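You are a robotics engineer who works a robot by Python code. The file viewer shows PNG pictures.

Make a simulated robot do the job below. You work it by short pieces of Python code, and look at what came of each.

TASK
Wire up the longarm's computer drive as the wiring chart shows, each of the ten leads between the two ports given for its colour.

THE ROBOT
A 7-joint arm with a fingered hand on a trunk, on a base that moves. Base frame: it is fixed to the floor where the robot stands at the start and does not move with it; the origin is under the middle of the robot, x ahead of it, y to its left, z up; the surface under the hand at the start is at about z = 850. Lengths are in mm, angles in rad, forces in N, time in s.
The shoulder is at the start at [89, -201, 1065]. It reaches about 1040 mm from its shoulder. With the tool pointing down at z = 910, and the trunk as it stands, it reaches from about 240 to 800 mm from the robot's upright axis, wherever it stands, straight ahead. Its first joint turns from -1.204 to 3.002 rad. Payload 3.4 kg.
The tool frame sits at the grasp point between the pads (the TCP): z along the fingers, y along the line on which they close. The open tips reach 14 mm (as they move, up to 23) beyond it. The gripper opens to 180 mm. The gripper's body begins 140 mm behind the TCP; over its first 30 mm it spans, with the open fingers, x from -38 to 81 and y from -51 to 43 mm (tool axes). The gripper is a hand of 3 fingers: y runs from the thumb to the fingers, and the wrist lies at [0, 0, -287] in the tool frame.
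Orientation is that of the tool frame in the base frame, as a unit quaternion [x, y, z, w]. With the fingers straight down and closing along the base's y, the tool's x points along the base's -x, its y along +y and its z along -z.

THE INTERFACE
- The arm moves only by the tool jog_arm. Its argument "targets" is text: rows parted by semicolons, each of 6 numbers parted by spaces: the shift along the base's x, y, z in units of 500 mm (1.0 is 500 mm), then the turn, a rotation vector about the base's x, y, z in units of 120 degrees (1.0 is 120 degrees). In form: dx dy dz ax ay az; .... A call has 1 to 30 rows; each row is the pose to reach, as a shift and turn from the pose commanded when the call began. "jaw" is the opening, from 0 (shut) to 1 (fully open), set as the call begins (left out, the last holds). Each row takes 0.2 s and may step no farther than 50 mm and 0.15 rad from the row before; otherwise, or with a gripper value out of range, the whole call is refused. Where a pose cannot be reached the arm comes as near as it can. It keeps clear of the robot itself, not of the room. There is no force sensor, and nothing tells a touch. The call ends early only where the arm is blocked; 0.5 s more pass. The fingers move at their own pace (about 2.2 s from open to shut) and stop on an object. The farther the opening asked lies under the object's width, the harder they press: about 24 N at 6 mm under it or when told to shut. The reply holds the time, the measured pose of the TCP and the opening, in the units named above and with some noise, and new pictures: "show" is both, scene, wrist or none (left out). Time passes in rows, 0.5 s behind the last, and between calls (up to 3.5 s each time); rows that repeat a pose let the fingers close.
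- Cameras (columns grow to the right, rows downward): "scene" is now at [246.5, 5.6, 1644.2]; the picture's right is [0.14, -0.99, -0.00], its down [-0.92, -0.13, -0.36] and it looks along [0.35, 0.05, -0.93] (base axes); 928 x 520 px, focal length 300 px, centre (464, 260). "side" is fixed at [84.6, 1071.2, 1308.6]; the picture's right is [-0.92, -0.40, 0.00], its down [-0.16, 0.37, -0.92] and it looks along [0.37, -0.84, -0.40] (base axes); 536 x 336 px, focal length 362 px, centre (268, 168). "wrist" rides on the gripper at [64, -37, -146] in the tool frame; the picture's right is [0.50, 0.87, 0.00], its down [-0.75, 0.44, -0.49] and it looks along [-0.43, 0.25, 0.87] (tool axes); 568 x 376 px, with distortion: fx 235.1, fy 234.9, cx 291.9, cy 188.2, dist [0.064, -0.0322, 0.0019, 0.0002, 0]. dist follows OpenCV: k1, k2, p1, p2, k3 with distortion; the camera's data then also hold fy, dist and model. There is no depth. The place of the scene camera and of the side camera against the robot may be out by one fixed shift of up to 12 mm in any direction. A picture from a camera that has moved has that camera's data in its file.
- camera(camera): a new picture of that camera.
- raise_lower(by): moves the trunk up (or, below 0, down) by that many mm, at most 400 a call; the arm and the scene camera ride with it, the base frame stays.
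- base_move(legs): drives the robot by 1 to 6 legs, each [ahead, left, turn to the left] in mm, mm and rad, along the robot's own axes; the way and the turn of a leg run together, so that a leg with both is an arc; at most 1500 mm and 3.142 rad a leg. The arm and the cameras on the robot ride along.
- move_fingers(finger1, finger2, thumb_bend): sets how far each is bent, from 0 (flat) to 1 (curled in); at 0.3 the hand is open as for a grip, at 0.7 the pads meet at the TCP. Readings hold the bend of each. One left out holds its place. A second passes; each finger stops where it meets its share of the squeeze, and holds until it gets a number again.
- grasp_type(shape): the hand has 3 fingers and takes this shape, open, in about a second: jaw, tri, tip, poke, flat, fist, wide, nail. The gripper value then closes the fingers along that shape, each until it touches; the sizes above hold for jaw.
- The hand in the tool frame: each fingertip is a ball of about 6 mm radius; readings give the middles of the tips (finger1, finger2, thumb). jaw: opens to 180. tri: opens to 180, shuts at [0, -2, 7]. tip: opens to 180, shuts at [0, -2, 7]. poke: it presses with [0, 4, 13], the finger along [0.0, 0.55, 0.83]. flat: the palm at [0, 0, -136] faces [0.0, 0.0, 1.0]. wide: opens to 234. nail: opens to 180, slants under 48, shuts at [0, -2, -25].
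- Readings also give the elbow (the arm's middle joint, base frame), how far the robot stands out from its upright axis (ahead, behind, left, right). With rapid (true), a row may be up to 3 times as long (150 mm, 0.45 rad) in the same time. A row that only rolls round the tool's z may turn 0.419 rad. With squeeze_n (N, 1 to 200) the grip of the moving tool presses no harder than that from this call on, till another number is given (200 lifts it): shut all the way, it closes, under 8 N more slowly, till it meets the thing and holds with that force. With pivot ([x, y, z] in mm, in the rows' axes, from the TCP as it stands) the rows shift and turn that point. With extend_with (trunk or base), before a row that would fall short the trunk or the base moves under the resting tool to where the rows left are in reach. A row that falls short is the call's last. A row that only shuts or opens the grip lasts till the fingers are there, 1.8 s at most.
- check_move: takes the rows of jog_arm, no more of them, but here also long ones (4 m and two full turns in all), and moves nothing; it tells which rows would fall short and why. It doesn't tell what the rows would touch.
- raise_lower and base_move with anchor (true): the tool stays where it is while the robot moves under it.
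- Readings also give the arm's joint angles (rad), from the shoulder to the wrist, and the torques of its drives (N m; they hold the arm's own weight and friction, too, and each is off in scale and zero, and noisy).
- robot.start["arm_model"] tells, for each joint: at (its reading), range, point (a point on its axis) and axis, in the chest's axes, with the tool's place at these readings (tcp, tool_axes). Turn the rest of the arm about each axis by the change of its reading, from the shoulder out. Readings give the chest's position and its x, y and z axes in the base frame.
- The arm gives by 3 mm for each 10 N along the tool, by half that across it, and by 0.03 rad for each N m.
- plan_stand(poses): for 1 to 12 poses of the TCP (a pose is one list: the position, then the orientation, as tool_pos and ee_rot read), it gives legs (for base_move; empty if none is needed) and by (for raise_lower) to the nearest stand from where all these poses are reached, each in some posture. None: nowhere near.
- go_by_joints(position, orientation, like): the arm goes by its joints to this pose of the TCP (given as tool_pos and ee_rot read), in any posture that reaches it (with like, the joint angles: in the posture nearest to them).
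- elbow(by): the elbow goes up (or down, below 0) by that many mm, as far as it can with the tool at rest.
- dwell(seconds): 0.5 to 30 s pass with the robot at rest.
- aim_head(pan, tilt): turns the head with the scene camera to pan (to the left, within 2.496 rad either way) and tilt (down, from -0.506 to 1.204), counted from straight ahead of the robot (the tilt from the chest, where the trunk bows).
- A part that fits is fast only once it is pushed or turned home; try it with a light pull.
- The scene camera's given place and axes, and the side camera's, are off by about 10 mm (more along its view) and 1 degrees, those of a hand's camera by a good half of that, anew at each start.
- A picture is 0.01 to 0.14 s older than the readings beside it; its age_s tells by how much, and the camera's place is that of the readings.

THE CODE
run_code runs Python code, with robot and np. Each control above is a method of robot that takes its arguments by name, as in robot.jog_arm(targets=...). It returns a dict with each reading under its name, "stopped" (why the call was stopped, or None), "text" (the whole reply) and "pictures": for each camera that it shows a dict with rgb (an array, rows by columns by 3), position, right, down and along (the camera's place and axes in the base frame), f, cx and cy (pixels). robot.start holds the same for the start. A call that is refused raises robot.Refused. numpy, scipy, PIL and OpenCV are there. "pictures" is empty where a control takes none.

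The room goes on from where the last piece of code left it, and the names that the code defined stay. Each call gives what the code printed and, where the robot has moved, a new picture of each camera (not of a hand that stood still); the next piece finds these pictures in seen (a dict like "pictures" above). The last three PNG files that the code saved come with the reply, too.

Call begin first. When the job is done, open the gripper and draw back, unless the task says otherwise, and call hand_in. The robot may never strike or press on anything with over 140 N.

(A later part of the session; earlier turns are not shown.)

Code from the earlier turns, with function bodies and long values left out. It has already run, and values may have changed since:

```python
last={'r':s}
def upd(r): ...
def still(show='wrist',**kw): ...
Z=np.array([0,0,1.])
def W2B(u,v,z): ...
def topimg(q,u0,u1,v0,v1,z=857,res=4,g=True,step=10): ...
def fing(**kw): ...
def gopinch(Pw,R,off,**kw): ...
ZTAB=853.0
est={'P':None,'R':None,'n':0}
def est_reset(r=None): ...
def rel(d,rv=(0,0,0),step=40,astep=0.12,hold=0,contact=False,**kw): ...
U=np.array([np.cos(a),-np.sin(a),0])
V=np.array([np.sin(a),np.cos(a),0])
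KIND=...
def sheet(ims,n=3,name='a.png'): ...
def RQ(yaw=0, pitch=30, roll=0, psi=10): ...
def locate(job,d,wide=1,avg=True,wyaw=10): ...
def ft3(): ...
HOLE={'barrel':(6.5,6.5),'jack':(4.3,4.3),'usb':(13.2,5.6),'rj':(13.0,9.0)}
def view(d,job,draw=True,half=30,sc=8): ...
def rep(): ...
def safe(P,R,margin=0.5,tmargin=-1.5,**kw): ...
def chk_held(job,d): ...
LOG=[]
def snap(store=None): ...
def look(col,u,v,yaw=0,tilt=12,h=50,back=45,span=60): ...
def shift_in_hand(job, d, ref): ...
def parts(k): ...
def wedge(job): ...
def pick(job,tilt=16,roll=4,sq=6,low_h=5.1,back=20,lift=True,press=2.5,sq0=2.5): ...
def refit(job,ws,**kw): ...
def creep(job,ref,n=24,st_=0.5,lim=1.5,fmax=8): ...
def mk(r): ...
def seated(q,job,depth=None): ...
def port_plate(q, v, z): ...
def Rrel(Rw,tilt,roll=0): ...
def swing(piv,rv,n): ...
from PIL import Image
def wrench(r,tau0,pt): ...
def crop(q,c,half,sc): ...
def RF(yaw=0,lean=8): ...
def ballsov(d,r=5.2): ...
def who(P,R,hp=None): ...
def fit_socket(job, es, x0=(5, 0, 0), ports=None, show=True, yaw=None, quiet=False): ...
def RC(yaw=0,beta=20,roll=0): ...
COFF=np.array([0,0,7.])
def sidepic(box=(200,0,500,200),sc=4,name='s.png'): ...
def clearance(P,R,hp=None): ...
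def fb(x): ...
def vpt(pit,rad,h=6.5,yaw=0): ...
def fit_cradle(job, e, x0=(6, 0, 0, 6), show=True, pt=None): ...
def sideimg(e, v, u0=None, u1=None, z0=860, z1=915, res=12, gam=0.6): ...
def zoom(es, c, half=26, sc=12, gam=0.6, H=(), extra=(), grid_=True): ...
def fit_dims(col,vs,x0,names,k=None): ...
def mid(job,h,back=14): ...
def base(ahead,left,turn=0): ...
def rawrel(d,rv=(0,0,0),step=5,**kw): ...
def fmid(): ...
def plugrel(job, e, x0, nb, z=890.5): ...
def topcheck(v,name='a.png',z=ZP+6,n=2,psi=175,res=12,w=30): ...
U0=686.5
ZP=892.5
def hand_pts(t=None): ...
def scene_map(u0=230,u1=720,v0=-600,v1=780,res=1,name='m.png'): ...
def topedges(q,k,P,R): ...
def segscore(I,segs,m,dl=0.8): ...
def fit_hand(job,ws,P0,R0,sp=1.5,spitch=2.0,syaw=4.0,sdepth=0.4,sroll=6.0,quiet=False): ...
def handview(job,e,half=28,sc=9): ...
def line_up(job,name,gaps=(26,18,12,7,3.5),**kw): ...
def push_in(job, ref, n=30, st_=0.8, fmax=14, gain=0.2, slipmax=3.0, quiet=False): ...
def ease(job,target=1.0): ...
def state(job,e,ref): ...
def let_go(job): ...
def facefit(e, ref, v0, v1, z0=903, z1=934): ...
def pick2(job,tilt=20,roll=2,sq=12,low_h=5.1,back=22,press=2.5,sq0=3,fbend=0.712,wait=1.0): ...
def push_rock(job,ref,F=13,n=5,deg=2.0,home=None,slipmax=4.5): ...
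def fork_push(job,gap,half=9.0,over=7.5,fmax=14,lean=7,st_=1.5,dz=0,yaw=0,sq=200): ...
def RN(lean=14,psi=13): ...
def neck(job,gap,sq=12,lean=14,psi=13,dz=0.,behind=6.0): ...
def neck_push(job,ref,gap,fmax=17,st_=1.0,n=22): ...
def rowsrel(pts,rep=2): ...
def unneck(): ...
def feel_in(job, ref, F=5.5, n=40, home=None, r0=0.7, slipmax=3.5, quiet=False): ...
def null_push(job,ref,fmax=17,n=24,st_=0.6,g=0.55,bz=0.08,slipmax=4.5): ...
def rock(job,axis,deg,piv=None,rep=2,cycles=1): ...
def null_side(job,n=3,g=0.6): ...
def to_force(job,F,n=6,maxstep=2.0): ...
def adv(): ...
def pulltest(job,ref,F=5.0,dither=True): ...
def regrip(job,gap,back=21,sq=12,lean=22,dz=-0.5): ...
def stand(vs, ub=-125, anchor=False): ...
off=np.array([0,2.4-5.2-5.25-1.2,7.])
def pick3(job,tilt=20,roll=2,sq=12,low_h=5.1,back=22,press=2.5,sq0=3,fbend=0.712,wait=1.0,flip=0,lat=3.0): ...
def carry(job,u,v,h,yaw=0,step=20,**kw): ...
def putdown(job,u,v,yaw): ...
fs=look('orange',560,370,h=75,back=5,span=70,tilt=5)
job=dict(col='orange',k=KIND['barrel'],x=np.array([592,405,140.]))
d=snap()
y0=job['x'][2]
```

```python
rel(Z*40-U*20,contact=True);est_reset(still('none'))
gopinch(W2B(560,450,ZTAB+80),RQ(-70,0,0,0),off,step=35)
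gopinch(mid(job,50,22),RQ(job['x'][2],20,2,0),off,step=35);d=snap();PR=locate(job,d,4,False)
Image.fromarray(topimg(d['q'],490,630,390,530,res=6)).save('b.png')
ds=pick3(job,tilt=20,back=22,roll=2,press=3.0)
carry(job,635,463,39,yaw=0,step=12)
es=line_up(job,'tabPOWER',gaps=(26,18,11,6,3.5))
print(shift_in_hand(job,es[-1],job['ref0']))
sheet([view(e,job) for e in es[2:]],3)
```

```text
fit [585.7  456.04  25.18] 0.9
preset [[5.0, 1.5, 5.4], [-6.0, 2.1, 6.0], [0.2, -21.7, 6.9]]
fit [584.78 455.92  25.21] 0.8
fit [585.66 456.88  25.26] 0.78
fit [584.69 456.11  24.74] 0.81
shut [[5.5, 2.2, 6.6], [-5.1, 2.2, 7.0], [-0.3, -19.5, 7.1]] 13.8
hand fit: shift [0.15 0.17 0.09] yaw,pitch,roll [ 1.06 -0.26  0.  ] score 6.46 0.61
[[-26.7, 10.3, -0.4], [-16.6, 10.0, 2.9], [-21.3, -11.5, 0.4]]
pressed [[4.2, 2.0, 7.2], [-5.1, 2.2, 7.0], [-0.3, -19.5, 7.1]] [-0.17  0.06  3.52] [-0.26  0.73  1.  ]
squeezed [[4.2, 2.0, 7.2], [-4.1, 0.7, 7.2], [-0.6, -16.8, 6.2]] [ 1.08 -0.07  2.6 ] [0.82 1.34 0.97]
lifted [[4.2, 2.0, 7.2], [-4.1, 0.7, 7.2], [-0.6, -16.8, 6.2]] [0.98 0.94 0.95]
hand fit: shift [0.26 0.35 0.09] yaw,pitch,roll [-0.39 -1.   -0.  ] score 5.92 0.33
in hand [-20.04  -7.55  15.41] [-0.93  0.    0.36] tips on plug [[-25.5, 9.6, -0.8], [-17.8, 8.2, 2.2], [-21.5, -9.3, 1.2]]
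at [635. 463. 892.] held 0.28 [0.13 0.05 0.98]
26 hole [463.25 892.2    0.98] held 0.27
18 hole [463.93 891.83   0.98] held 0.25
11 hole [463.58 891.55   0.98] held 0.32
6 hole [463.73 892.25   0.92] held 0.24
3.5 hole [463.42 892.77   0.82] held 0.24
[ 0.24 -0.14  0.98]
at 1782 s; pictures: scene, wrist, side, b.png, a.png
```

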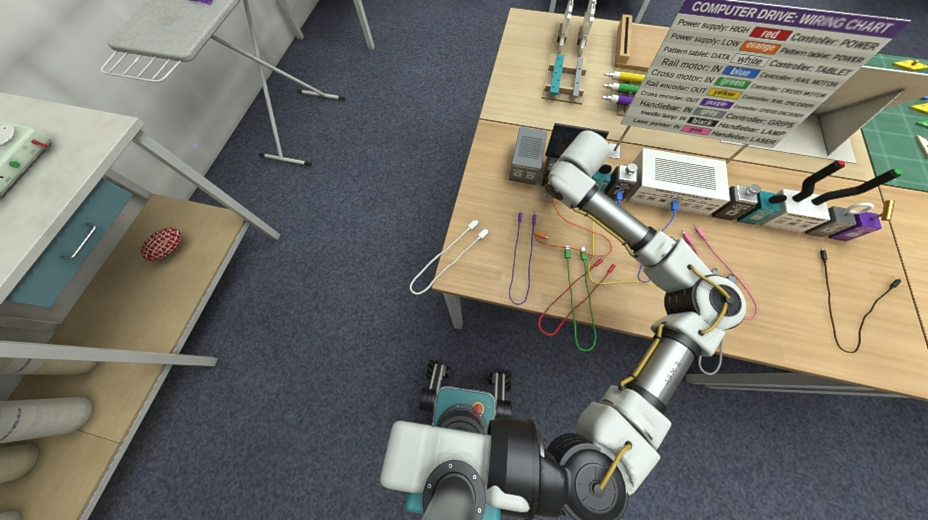

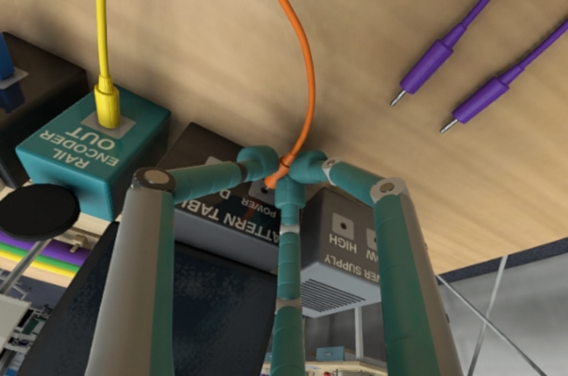

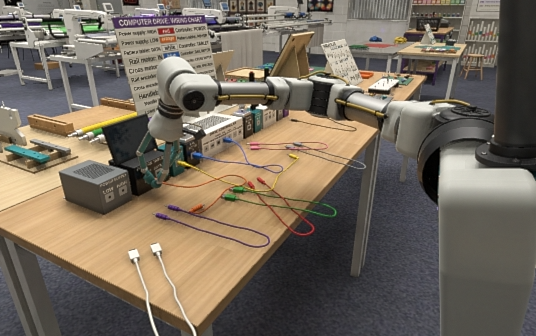

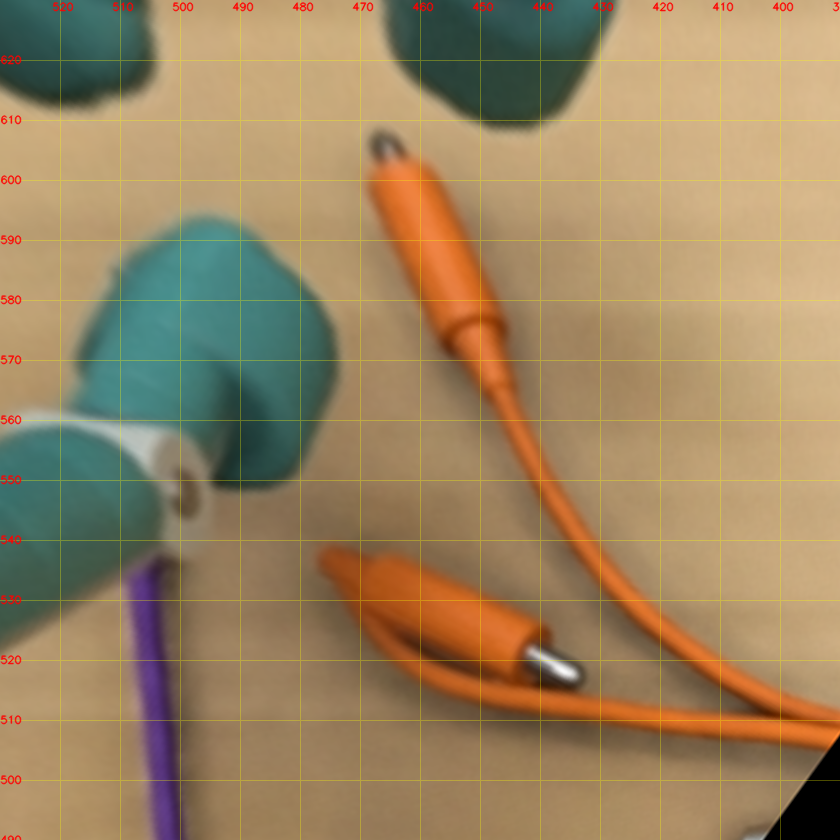

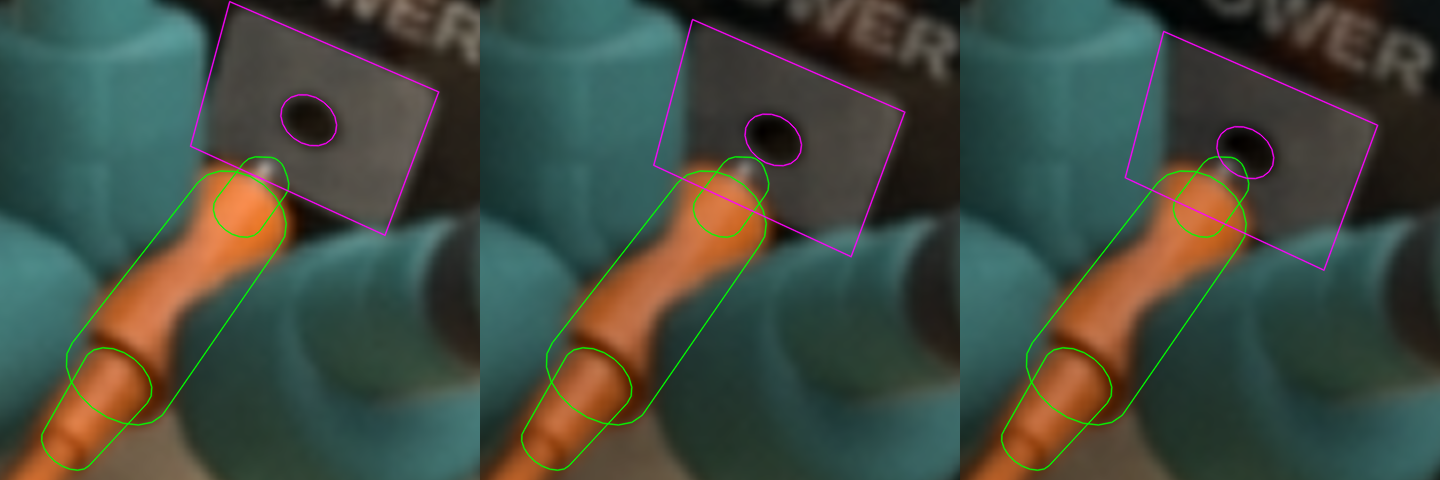

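```python
rawrel(Z*0.6);ref=snap()
seq=push_in(job,ref,n=28,st_=0.8,fmax=8,gain=0.15,slipmax=1.8)
sheet([view(e,job,draw=False) for e in [seq[3],seq[len(seq)//2],seq[-1]]],3);print(ft3())
```

```text
cmd -2.8 depth -33.3 slip 30.5 (0.36) F [-0.3  0.   0.4] v,z [0.1 0.7]
end: lost peak 0.3 depth -33.3
Traceback (most recent call last):
  File "code181", line 3, in <module>
    sheet([view(e,job,draw=False) for e in [seq[3],seq[len(seq)//2],seq[-1]]],3);print(ft3())
                                            ~~~^^^
IndexError: list index out of range
at 1784 s; pictures: scene, wrist, side
```

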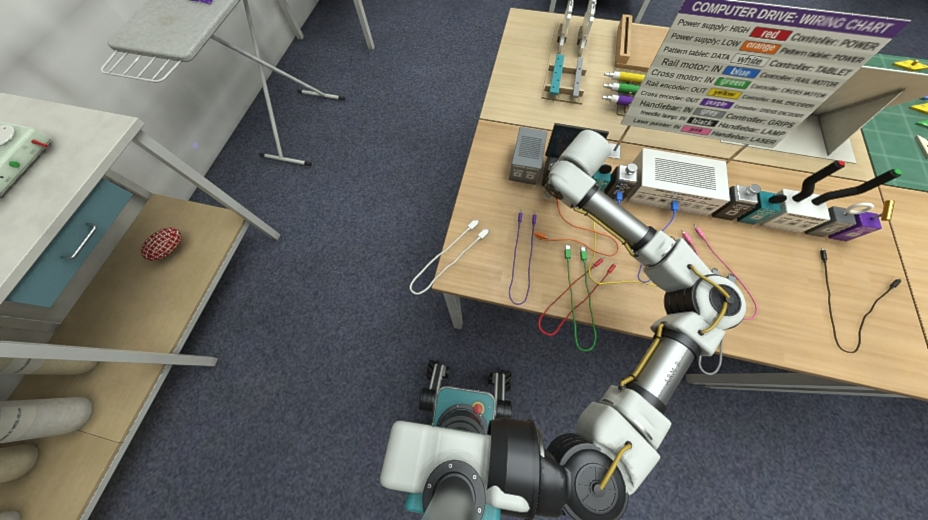

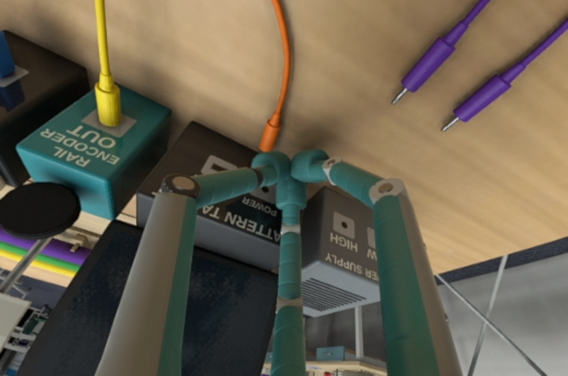

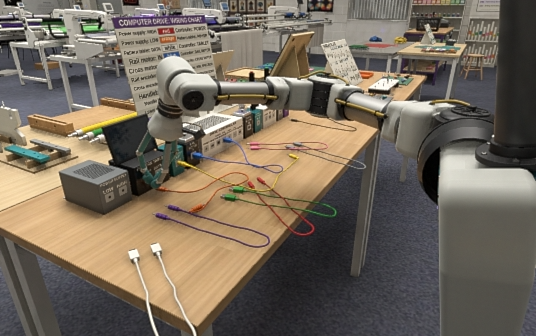

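```python
print(LOG[-2]['r']['fingertips'],LOG[-2]['r']['time'],LOG[-3]['r']['time'],shift_in_hand(job,LOG[-2],job['ref0']))
still('none',squeeze_n=200);rel(-U*25+Z*20,contact=True);fing(finger1=0.665,finger2=0.665,thumb_bend=0.6)
fs=look('orange',645,460,h=60,back=40,span=50,tilt=22)
fb_=look('orange',520,470,h=60,back=30,span=60,tilt=10)
```

```text
[[4.2, 2.0, 7.2], [-4.1, 0.7, 7.2], [-0.5, -17.6, 4.7]] 1782.2 1781.5 [ 0.21 -0.13  0.98]
orange [660.1  445.69   8.06] 0.93
orange [508.19 479.78 -96.75] 0.59
at 1790 s; pictures: scene, wrist, side, a.png
```

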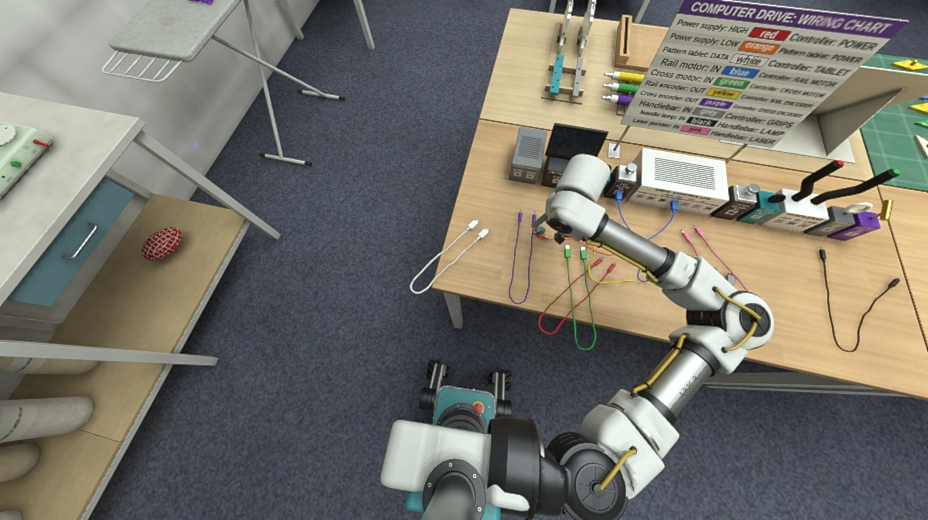

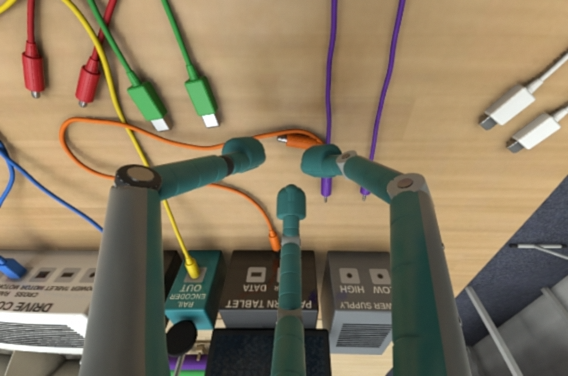

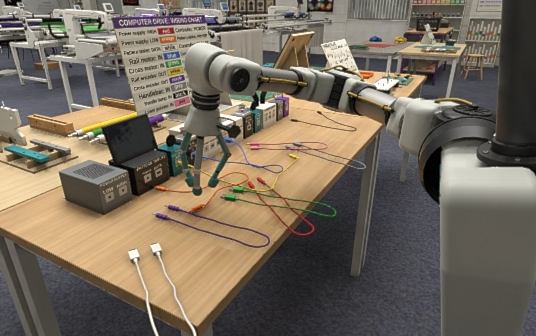

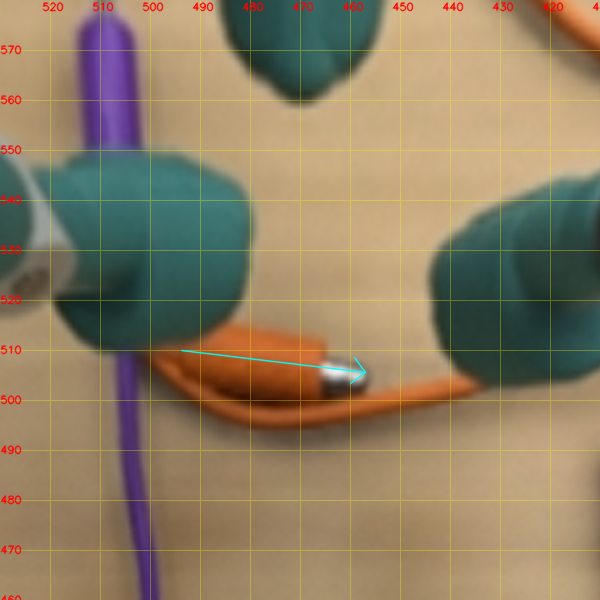

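```python
xB=fb_[0][0].copy()
job=dict(col='orange',k=KIND['barrel'],x=fs[0][0].copy())
hp=hand_pts([[4.5,2.4,7],[-4.5,2.4,7],[0,-21,7]]);hp2=hand_pts([[10,6,7],[-10,6,7],[0,-26,7]])
for tilt in(20,23,26,30):
    R=RQ(job['x'][2],tilt,4,0);P=mid(job,6.5,22)-R.apply(off);print(tilt,who(P,R,hp),who(P+Z*25,R,hp))
print([ (e['r']['time'],e['r']['fingertips'][2]) for e in LOG[-14:-3]])
```

```text
20 (35, 12.5, array([-19., 477., 938.]), 0.4) (31, 15.6, array([-22., 471., 939.]), 25.4)
23 (35, 16.5, array([-23., 476., 939.]), 0.3) (31, 18.4, array([-24., 471., 940.]), 25.3)
26 (34, 20.3, array([-27., 474., 934.]), 0.0) (31, 21.3, array([-27., 470., 941.]), 25.0)
30 (28, 24.6, array([-30., 466., 898.]), -0.2) (28, 24.6, array([-30., 466., 923.]), 24.8)
[(1769.1, [-0.3, -19.5, 7.1]), (1770.9, [-0.6, -16.8, 6.2]), (1772.9, [-0.6, -16.8, 6.2]), (1773.2, [-0.6, -16.8, 6.2]), (1774.8, [-0.6, -16.8, 6.2]), (1776.9, [-0.6, -16.8, 6.2]), (1778.1, [-0.6, -16.8, 6.2]), (1779.3, [-0.5, -17.6, 4.7]), (1780.7, [-0.5, -17.6, 4.7]), (1781.5, [-0.5, -17.6, 4.7]), (1782.2, [-0.5, -17.6, 4.7])]
at 1790 s; pictures: none, as the robot has not moved
```

```python
import io,contextlib
def quiet(f,*a,**k):
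    b=io.StringIO()
    try:
        with contextlib.redirect_stdout(b): return f(*a,**k)
    except Exception:
        print(b.getvalue());raise
def watch(job,T=40,dt=3):
    t0=last['r']['time'];ref=snap();out=[]
    while last['r']['time']-t0<T:
        upd(robot.dwell(seconds=dt));e=snap();sh=shift_in_hand(job,e,ref);t=ft3()
        print('  %.0f'%(e['r']['time']-t0),np.round(sh,2),t,e['r']['width'])
        if sh[2]<0.8 or t[2][1]>job['ty']+3.5: print('  LOST');return False
    return True
ds=pick3(job,tilt=20,back=22,roll=2,press=3.0,sq=12)
carry(job,620,455,10,yaw=0,step=10)
ok=watch(job,40)
```

```text
preset [[5.1, 2.2, 6.4], [-4.7, 1.8, 5.9], [0.6, -21.1, 6.6]]
fit [660.35 448.19   8.4 ] 0.77
fit [660.07 448.03   9.49] 0.6
fit [659.53 448.12   7.72] 0.84
shut [[5.6, 1.5, 7.5], [-5.1, 2.1, 6.9], [1.0, -19.0, 7.4]] 11.6
hand fit: shift [0.08 0.16 0.03] yaw,pitch,roll [ 0.82 -0.2  -0.  ] score 5.85 0.50
[[-26.6, 9.3, -1.3], [-16.8, 9.8, 2.9], [-22.2, -11.2, -0.4]]
pressed [[5.6, 1.5, 7.5], [-5.1, 2.1, 6.9], [1.0, -19.0, 7.4]] [ 0.48 -0.6   3.41] [-0.11  0.46  1.  ]
squeezed [[3.7, 2.4, 7.5], [-3.9, 1.2, 6.7], [-0.2, -16.9, 7.0]] [ 1.54 -1.11  3.12] [0.8  1.16 0.97]
lifted [[3.7, 2.4, 7.5], [-3.9, 1.2, 6.7], [-0.1, -15.9, 6.0]] [1.13 0.78 0.96]
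hand fit: shift [0.4  0.31 0.03] yaw,pitch,roll [-0.61 -1.07 -0.  ] score 5.60 0.28
in hand [-19.86  -7.69  15.3 ] [-0.93 -0.02  0.36] tips on plug [[-25.0, 9.7, -0.9], [-18.1, 8.5, 2.5], [-21.6, -8.7, 1.2]]
at [620. 455. 863.] held 0.31 [ 0.22 -0.07  0.96]
  4 [0. 0. 1.] [[3.7, 2.4, 7.5], [-3.9, 1.2, 6.7], [-0.1, -15.9, 6.0]] 11.5
  7 [0. 0. 1.] [[3.7, 2.4, 7.5], [-3.9, 1.2, 6.7], [-0.1, -15.9, 6.0]] 11.5
  10 [0. 0. 1.] [[3.7, 2.4, 7.5], [-3.9, 1.2, 6.7], [-0.1, -15.9, 6.0]] 11.5
  14 [0. 0. 1.] [[3.7, 2.4, 7.5], [-3.9, 1.2, 6.7], [-0.1, -15.9, 6.0]] 11.5
  17 [0. 0. 1.] [[3.7, 2.4, 7.5], [-3.9, 1.2, 6.7], [-0.1, -15.9, 6.0]] 11.5
  20 [0. 0. 1.] [[3.7, 2.4, 7.5], [-3.9, 1.2, 6.7], [-0.1, -15.9, 6.0]] 11.5
  23 [0. 0. 1.] [[3.7, 2.4, 7.5], [-3.9, 1.2, 6.7], [-0.1, -15.9, 6.0]] 11.5
  27 [0. 0. 1.] [[3.7, 2.4, 7.5], [-3.9, 1.2, 6.7], [-0.1, -15.9, 6.0]] 11.5
  30 [0. 0. 1.] [[3.7, 2.4, 7.5], [-3.9, 1.2, 6.7], [-0.1, -15.9, 6.0]] 11.5
  33 [0. 0. 1.] [[3.7, 2.4, 7.5], [-3.9, 1.2, 6.7], [-0.1, -15.9, 6.0]] 11.5
  37 [0. 0. 1.] [[3.7, 2.4, 7.5], [-3.9, 1.2, 6.7], [-0.1, -15.9, 6.0]] 11.5
  40 [0. 0. 1.] [[3.7, 2.4, 7.5], [-3.9, 1.2, 6.7], [-0.1, -15.9, 6.0]] 11.5
  43 [0. 0. 1.] [[3.7, 2.4, 7.5], [-3.9, 1.2, 6.7], [-0.1, -15.9, 6.0]] 11.5
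at 1851 s; pictures: scene, wrist, side
```

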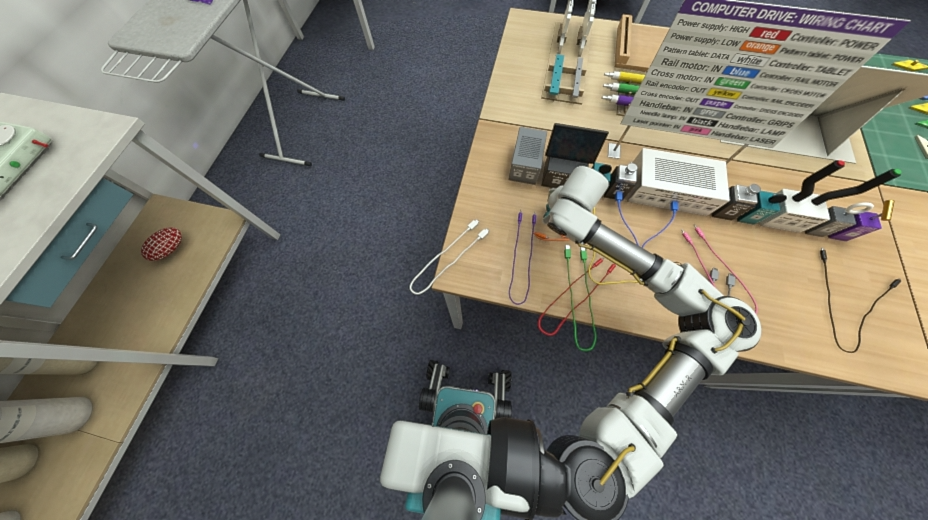

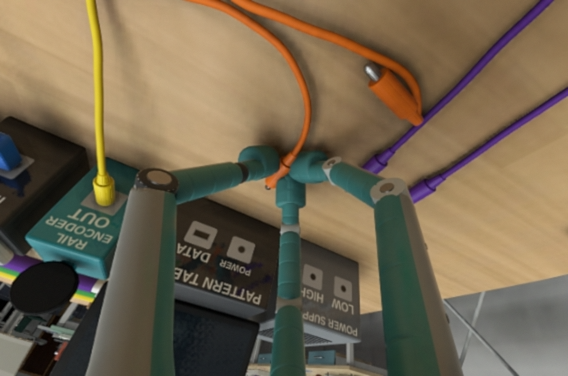

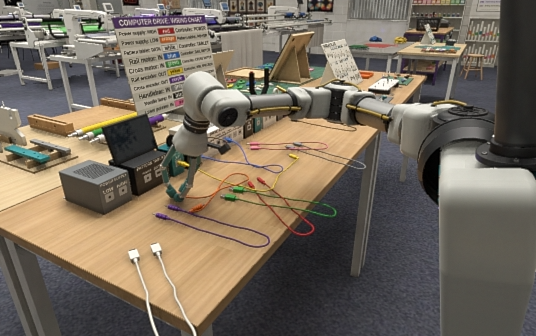

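```python
def wig(job,n=12,amp=2.0):
    t0=last['r']['time'];ref=job['ref0']
    for i in range(n):
        for d_ in(U*amp,V*amp,-U*amp,-V*amp): rawrel(d_)
        e=snap();sh=shift_in_hand(job,e,ref);t=ft3()
        print('  %.0f'%(e['r']['time']-t0),np.round(sh,2),t,e['r']['width'])
        if sh[2]<0.8 or t[2][1]>job['ty']+3.5: print('  LOST');return False
    return True
ok=wig(job,14)
```

```text
3 [ 0.21 -0.05  0.96] [[3.7, 2.4, 7.5], [-3.9, 1.2, 6.7], [-0.1, -15.9, 6.0]] 11.5
  6 [ 0.22 -0.07  0.96] [[3.7, 2.4, 7.5], [-3.9, 1.2, 6.7], [-0.1, -15.9, 6.0]] 11.5
  8 [ 0.26 -0.09  0.96] [[3.7, 2.4, 7.5], [-3.9, 1.2, 6.7], [-0.1, -15.9, 6.0]] 11.5
  11 [ 0.25 -0.11  0.96] [[3.7, 2.4, 7.5], [-3.9, 1.2, 6.7], [-0.1, -15.9, 6.0]] 11.5
  14 [ 0.27 -0.09  0.96] [[3.7, 2.4, 7.5], [-3.9, 1.2, 6.7], [-0.1, -15.9, 6.0]] 11.5
  17 [ 0.28 -0.08  0.96] [[3.7, 2.4, 7.5], [-3.9, 1.2, 6.7], [-0.1, -15.9, 6.0]] 11.5
  20 [ 0.27 -0.09  0.96] [[3.7, 2.4, 7.5], [-3.9, 1.2, 6.7], [-0.1, -15.9, 6.0]] 11.5
  23 [ 0.29 -0.09  0.96] [[3.7, 2.4, 7.5], [-3.9, 1.2, 6.7], [-0.1, -15.9, 6.0]] 11.5
  26 [ 0.27 -0.08  0.96] [[3.7, 2.4, 7.5], [-3.9, 1.2, 6.7], [-0.1, -15.9, 6.0]] 11.5
  29 [ 0.29 -0.09  0.96] [[3.7, 2.4, 7.5], [-3.9, 1.2, 6.7], [-0.1, -15.9, 6.0]] 11.5
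  32 [ 0.27 -0.1   0.96] [[3.7, 2.4, 7.5], [-3.9, 1.2, 6.7], [-0.1, -15.9, 6.0]] 11.5
  35 [ 0.36 -0.13  0.96] [[3.7, 2.4, 7.5], [-3.9, 1.2, 6.7], [-0.1, -15.9, 6.0]] 11.5
  38 [ 0.31 -0.13  0.96] [[3.7, 2.4, 7.5], [-3.9, 1.2, 6.7], [-0.1, -15.9, 6.0]] 11.5
  41 [ 0.33 -0.13  0.96] [[3.7, 2.4, 7.5], [-3.9, 1.2, 6.7], [-0.1, -15.9, 6.0]] 11.5
at 1891 s; pictures: scene, wrist, side
```

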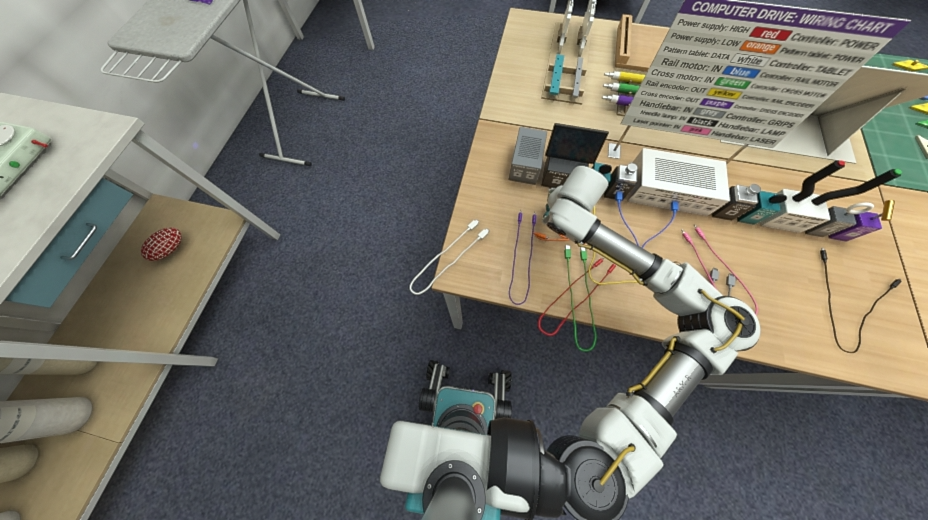

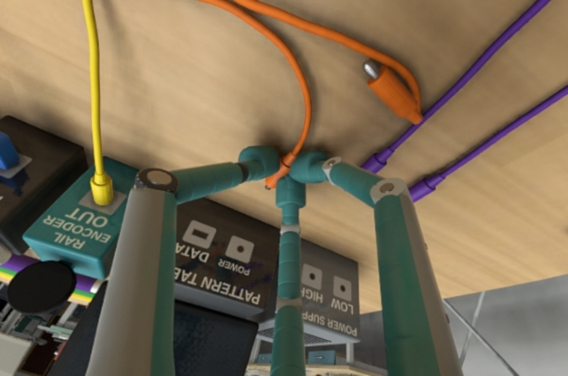

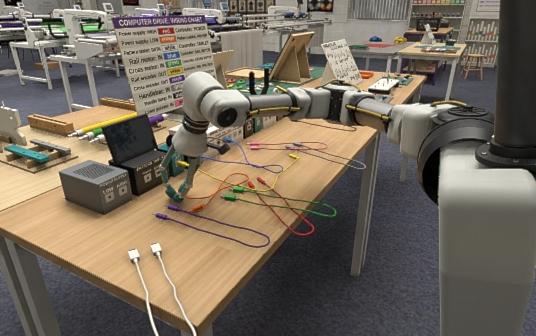

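```python
refit(job,[snap()['w']],spitch=1.0)
carry(job,650,463.5,39,yaw=0,step=12)
es=line_up(job,'tabPOWER',gaps=(18,11,3.0))
rawrel(Z*0.6);ref=snap()
seq=push_in(job,ref,n=24,st_=1.0,fmax=8,gain=0.15,slipmax=1.8)
sheet([view(es[-1],job)]+[view(e,job,draw=False) for e in [seq[len(seq)//2],seq[-1]]],3);print(ft3())
```

```text
hand fit: shift [0.02 0.26 0.08] yaw,pitch,roll [ 0.76 -0.53  0.  ] score 6.09 0.37
in hand [-20.04  -7.32  15.44] [-0.93 -0.01  0.37] tips on plug [[-25.0, 9.6, -1.1], [-18.3, 8.3, 2.4], [-22.0, -8.7, 1.1]]
at [650. 463. 892.] held 0.29 [0.05 0.14 0.97]
18 hole [463.97 890.59   0.98] held 0.30
11 hole [463.74 892.04   0.98] held 0.28
3.0 hole [463.79 892.63   0.76] held 0.29
cmd -2.0 depth -2.3 slip 0.0 (1.00) F [-0.9 -0.   0.9] v,z [0.1 0.5]
cmd -1.0 depth -1.1 slip 0.0 (1.00) F [-0.4 -0.1  0.2] v,z [0.1 0.5]
cmd 0.0 depth -0.5 slip 0.1 (1.00) F [-1.4 -0.3  1.1] v,z [0.1 0.5]
cmd 1.0 depth 0.1 slip 0.2 (1.00) F [-2.2 -0.2  0. ] v,z [0.1 0.6]
cmd 2.0 depth 0.5 slip 0.3 (1.00) F [-3.7 -0.3  1. ] v,z [0.1 0.6]
cmd 3.0 depth 1.0 slip 0.6 (0.99) F [-4.2 -0.2  0.7] v,z [0.1 0.6]
cmd 4.0 depth 1.6 slip 0.8 (0.99) F [-4.9 -0.3  0.1] v,z [0.1 0.7]
cmd 5.0 depth 1.7 slip 1.1 (0.98) F [-6.7  0.   0.7] v,z [0.1 0.7]
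cmd 6.0 depth 2.8 slip 1.1 (0.98) F [-6.5  0.   0.6] v,z [0.1 0.7]
cmd 7.0 depth 2.9 slip 1.5 (0.97) F [-7.8 -0.   0.9] v,z [0.1 0.7]
cmd 8.0 depth 3.3 slip 1.9 (0.95) F [-8.3 -0.2  0.2] v,z [0.1 0.7]
end: slip peak 8.3 depth 3.3
[[4.1, 1.7, 7.9], [-2.4, 1.3, 6.8], [-0.1, -15.9, 6.0]]
at 1906 s; pictures: scene, wrist, side, a.png
```

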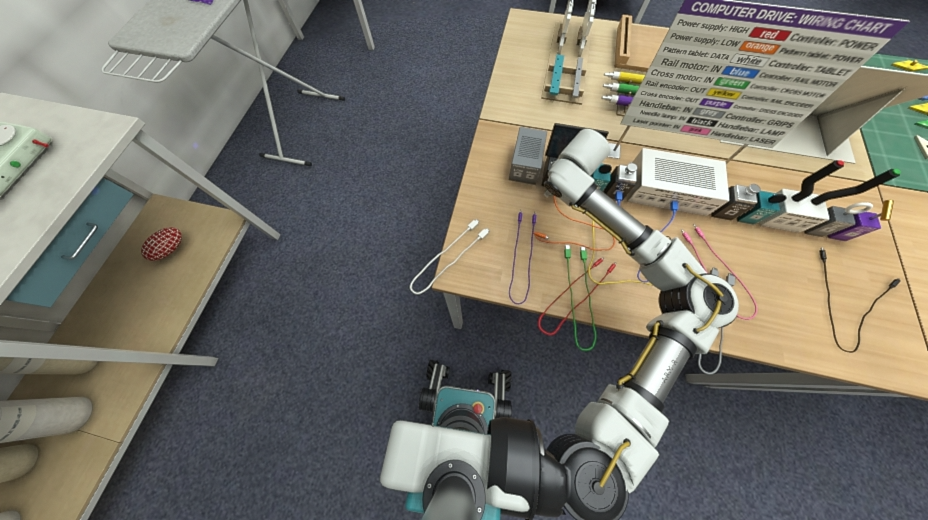

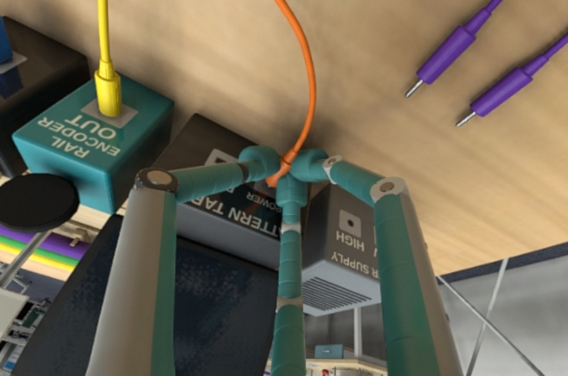

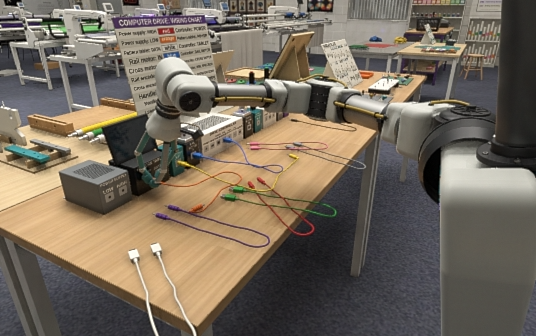

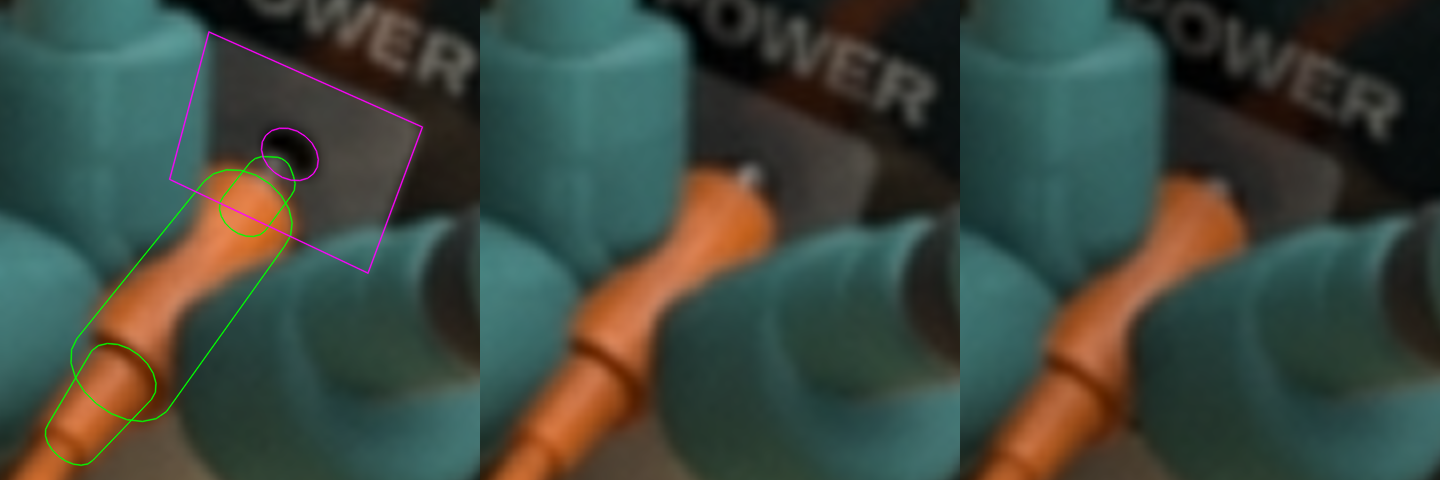

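```python
def axpt(job): 
    return est['P']+est['R'].apply(job['Pin'])
def show_state(job,e,ref,tag=''):
    f,slip,dep=state(job,e,ref);job['dep']=dep;print(tag,'F',np.round(f,1),'slip %.1f depth %.1f'%(slip,dep),ft3());return f,slip,dep
piv=W2B(U0,job['port'][0],job['port'][1]+0.6)
e=rock(job,U,6,piv);show_state(job,e,ref,'twist');seq=[e]
e=rock(job,V,2,piv);show_state(job,e,ref,'pitch');seq.append(e)
e=rock(job,Z,2,piv);show_state(job,e,ref,'yaw');seq.append(e)
sheet([view(e,job,draw=False) for e in seq],3)
```

```text
twist F [-2.7  0.4  2. ] slip 3.4 depth 3.8 [[5.0, 1.4, 7.5], [-3.2, 0.9, 7.1], [-0.1, -15.9, 6.0]]
pitch F [-1.8  0.3  1.7] slip 2.7 depth 4.7 [[5.0, 1.4, 7.5], [-3.2, 0.9, 7.1], [-0.1, -15.9, 6.0]]
yaw F [-1.2  1.2  1.7] slip 2.6 depth 5.0 [[5.0, 1.4, 7.5], [-3.2, 0.9, 7.1], [-0.1, -15.9, 6.0]]
at 1912 s; pictures: scene, wrist, side, a.png
```

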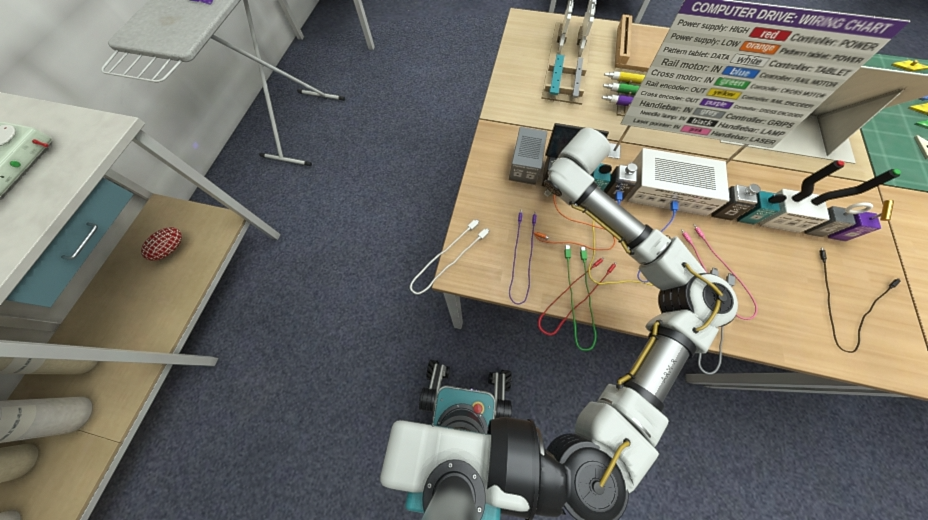

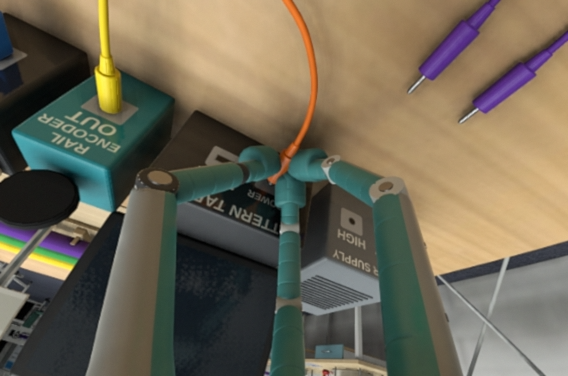

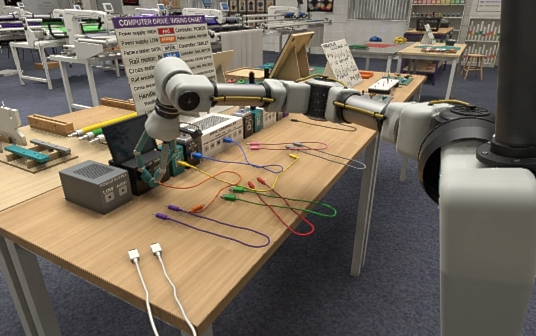

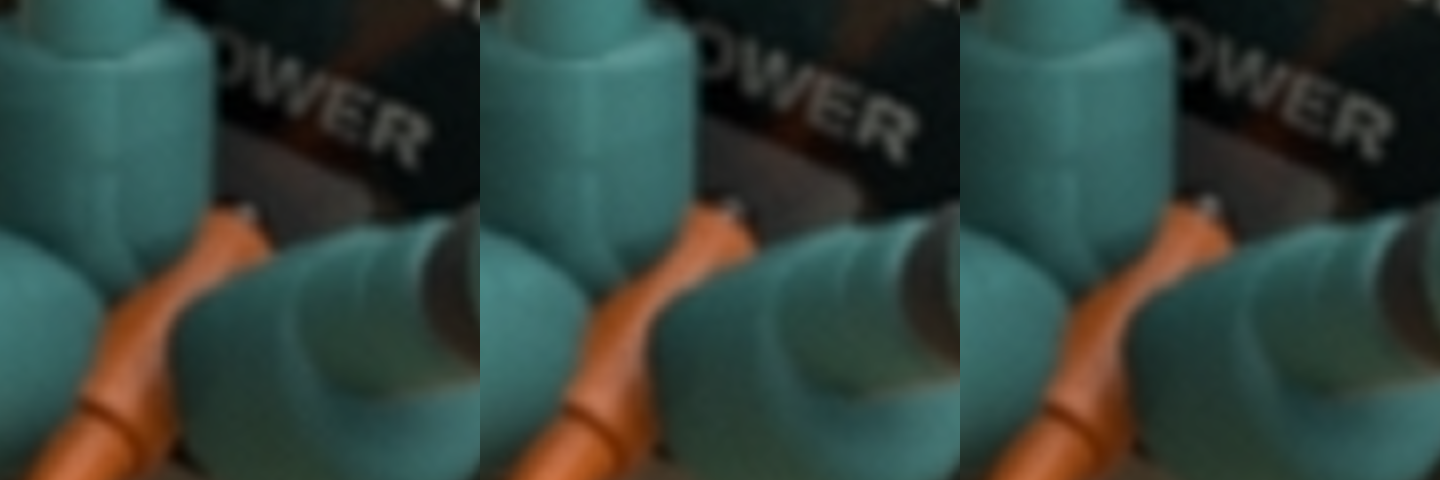

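```python
print(HOLE)
e=snap();r_=fit_socket(job,[e],x0=(5,0,0));print(r_)
```

```text
{'barrel': (6.5, 6.5), 'jack': (4.3, 4.3), 'usb': (13.2, 5.6), 'rj': (13.0, 9.0)}
ports [[461.8, 891.7]] depth 3.3 of 9.0, pitch 7.6, yaw -2.3, score 5.18
(array([ 3.28,  7.64, -2.3 ]), (array([721.61, 395.38, 890.91]), Rotation.from_matrix(array([[ 0.98,  0.13, -0.13],
                            [-0.13,  0.99,  0.02],
                            [ 0.13, -0.  ,  0.99]]))))
at 1913 s; pictures: scene, wrist, side, a.png
```

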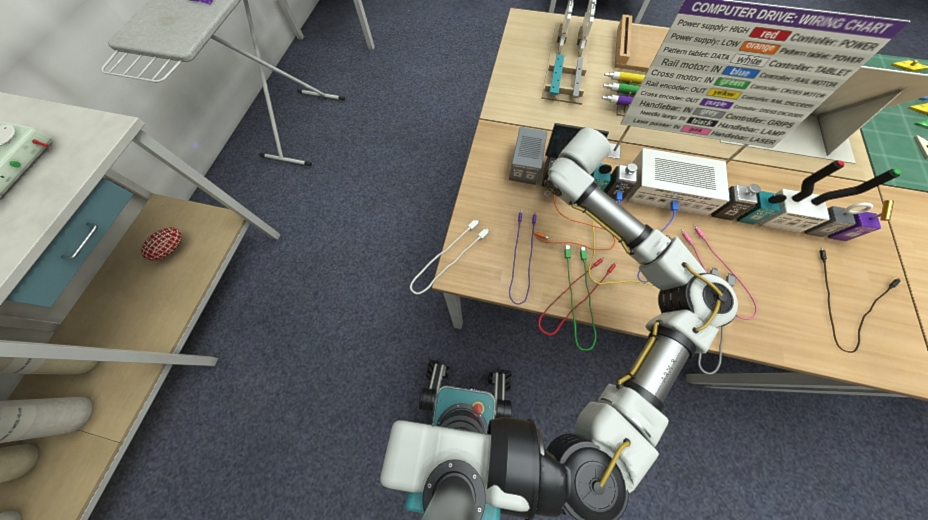

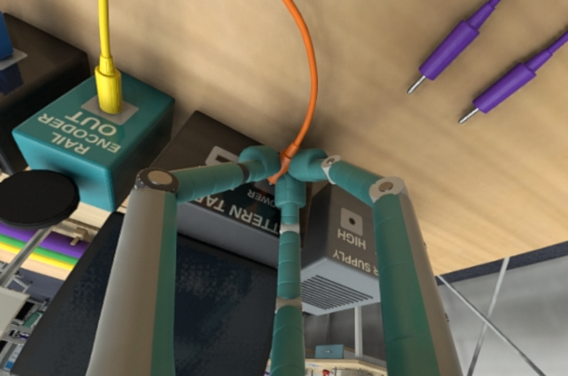

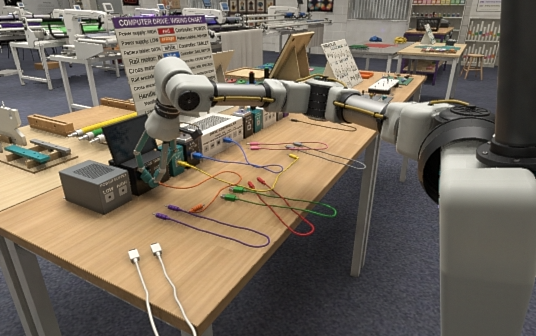

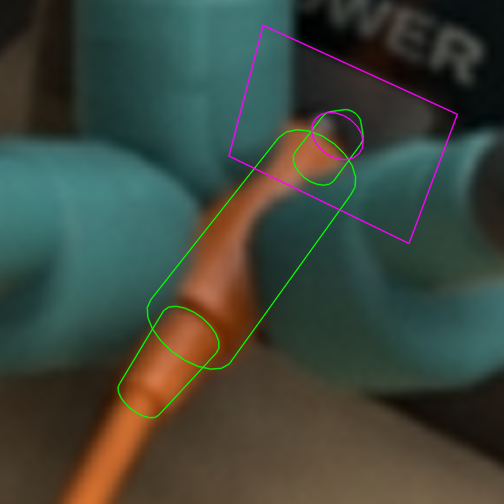

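```python
print(null_side(job,3));rawrel(Z*1.0);e=snap();show_state(job,e,ref,'nulled');seq=[e]
print(to_force(job,5.5,n=4));e=snap();show_state(job,e,ref,'pushed');seq.append(e)
print(ease(job,1.0))
still('none',squeeze_n=200);fing(finger1=0.685,finger2=0.685,thumb_bend=0.625);e=snap();seq.append(e)
sheet([view(e,job,draw=False) for e in seq],3,'b.png')
rel(Z*12-U*6,step=6,contact=True);fing(finger1=0.665,finger2=0.665,thumb_bend=0.6);e=snap()
r_=fit_socket(job,[e],x0=(4,8,0))
```

```text
[0.2 0.3 2.8]
nulled F [-1.5 -0.1  1.9] slip 9.2 depth -1.6 [[4.9, -0.4, 7.5], [-4.4, -0.8, 7.3], [-0.5, -14.1, 6.3]]
[-6.06  0.06  1.79]
pushed F [-5.7  0.   1.8] slip 11.2 depth -1.8 [[6.1, 0.6, 7.8], [-1.8, -1.8, 6.9], [0.5, -13.1, 6.0]]
[-1.02 -0.41  1.76]
ports [[464.6, 893.1]] depth 0.3 of 9.0, pitch -5.2, yaw 2.7, score 7.20
at 1925 s; pictures: scene, wrist, side, b.png, a.png
```

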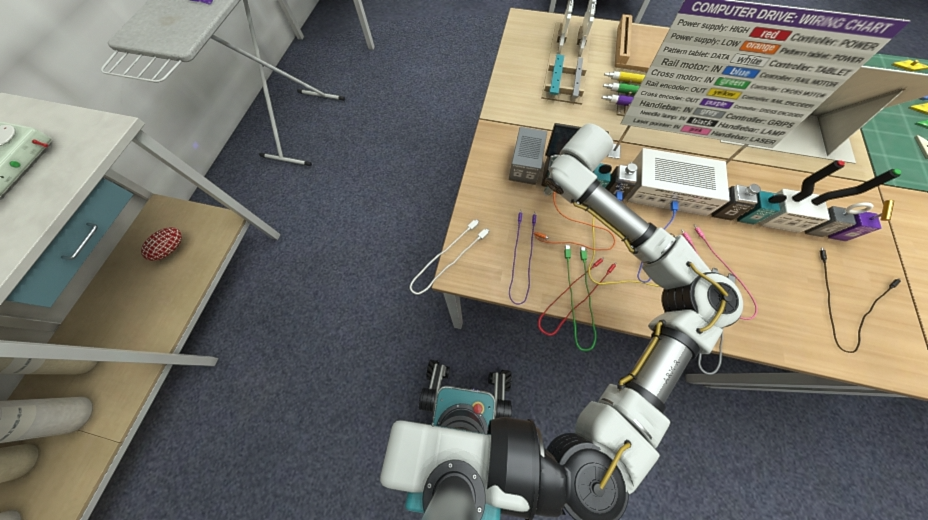

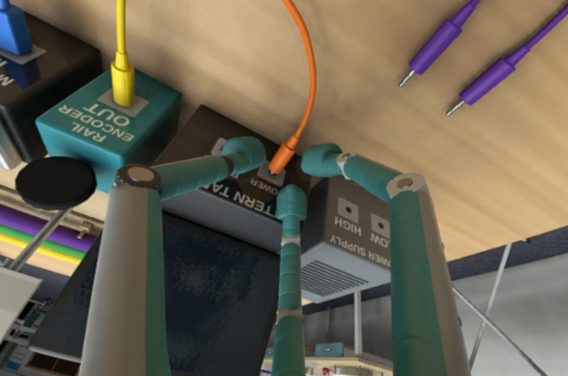

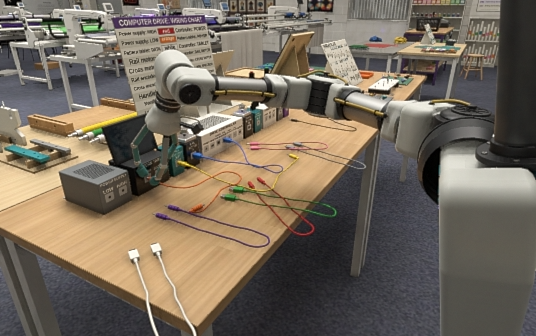

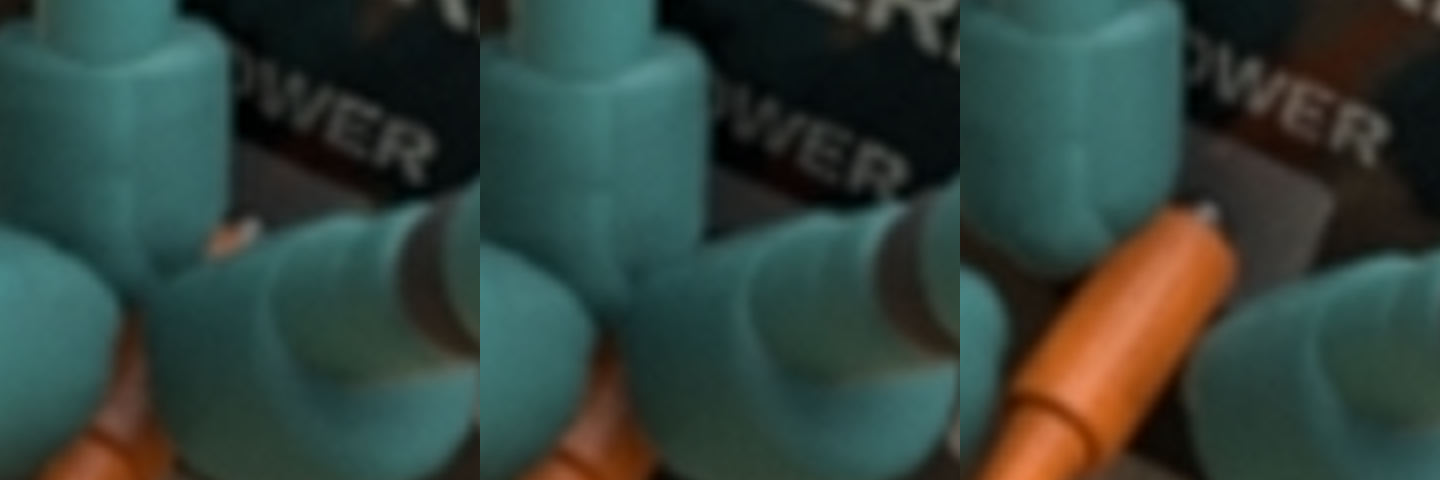

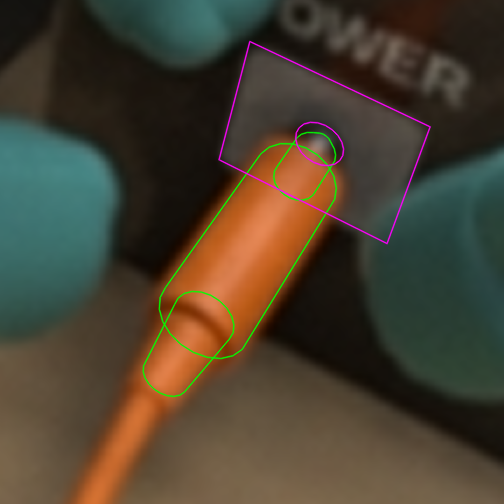

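```python
rel(Z*20-U*30,contact=True);est_reset(still('none'))
im=topcheck(463.5,z=ZP+2,name='b.png');eT=LOG[-1]
gopinch(W2B(U0-82,443,925),RQ(0,3,0,90),COFF)
gopinch(W2B(U0-75,463,915),RQ(0,12,0,10),COFF);e2=snap()
r_=fit_socket(job,[eT,e2],x0=(5,4,0))
```

```text
ports [[462.9, 896.2], [463.5, 892.5]] depth 0.2 of 9.0, pitch -10.0, yaw 4.0, score 6.21
at 1940 s; pictures: scene, wrist, side, b.png, a.png
```

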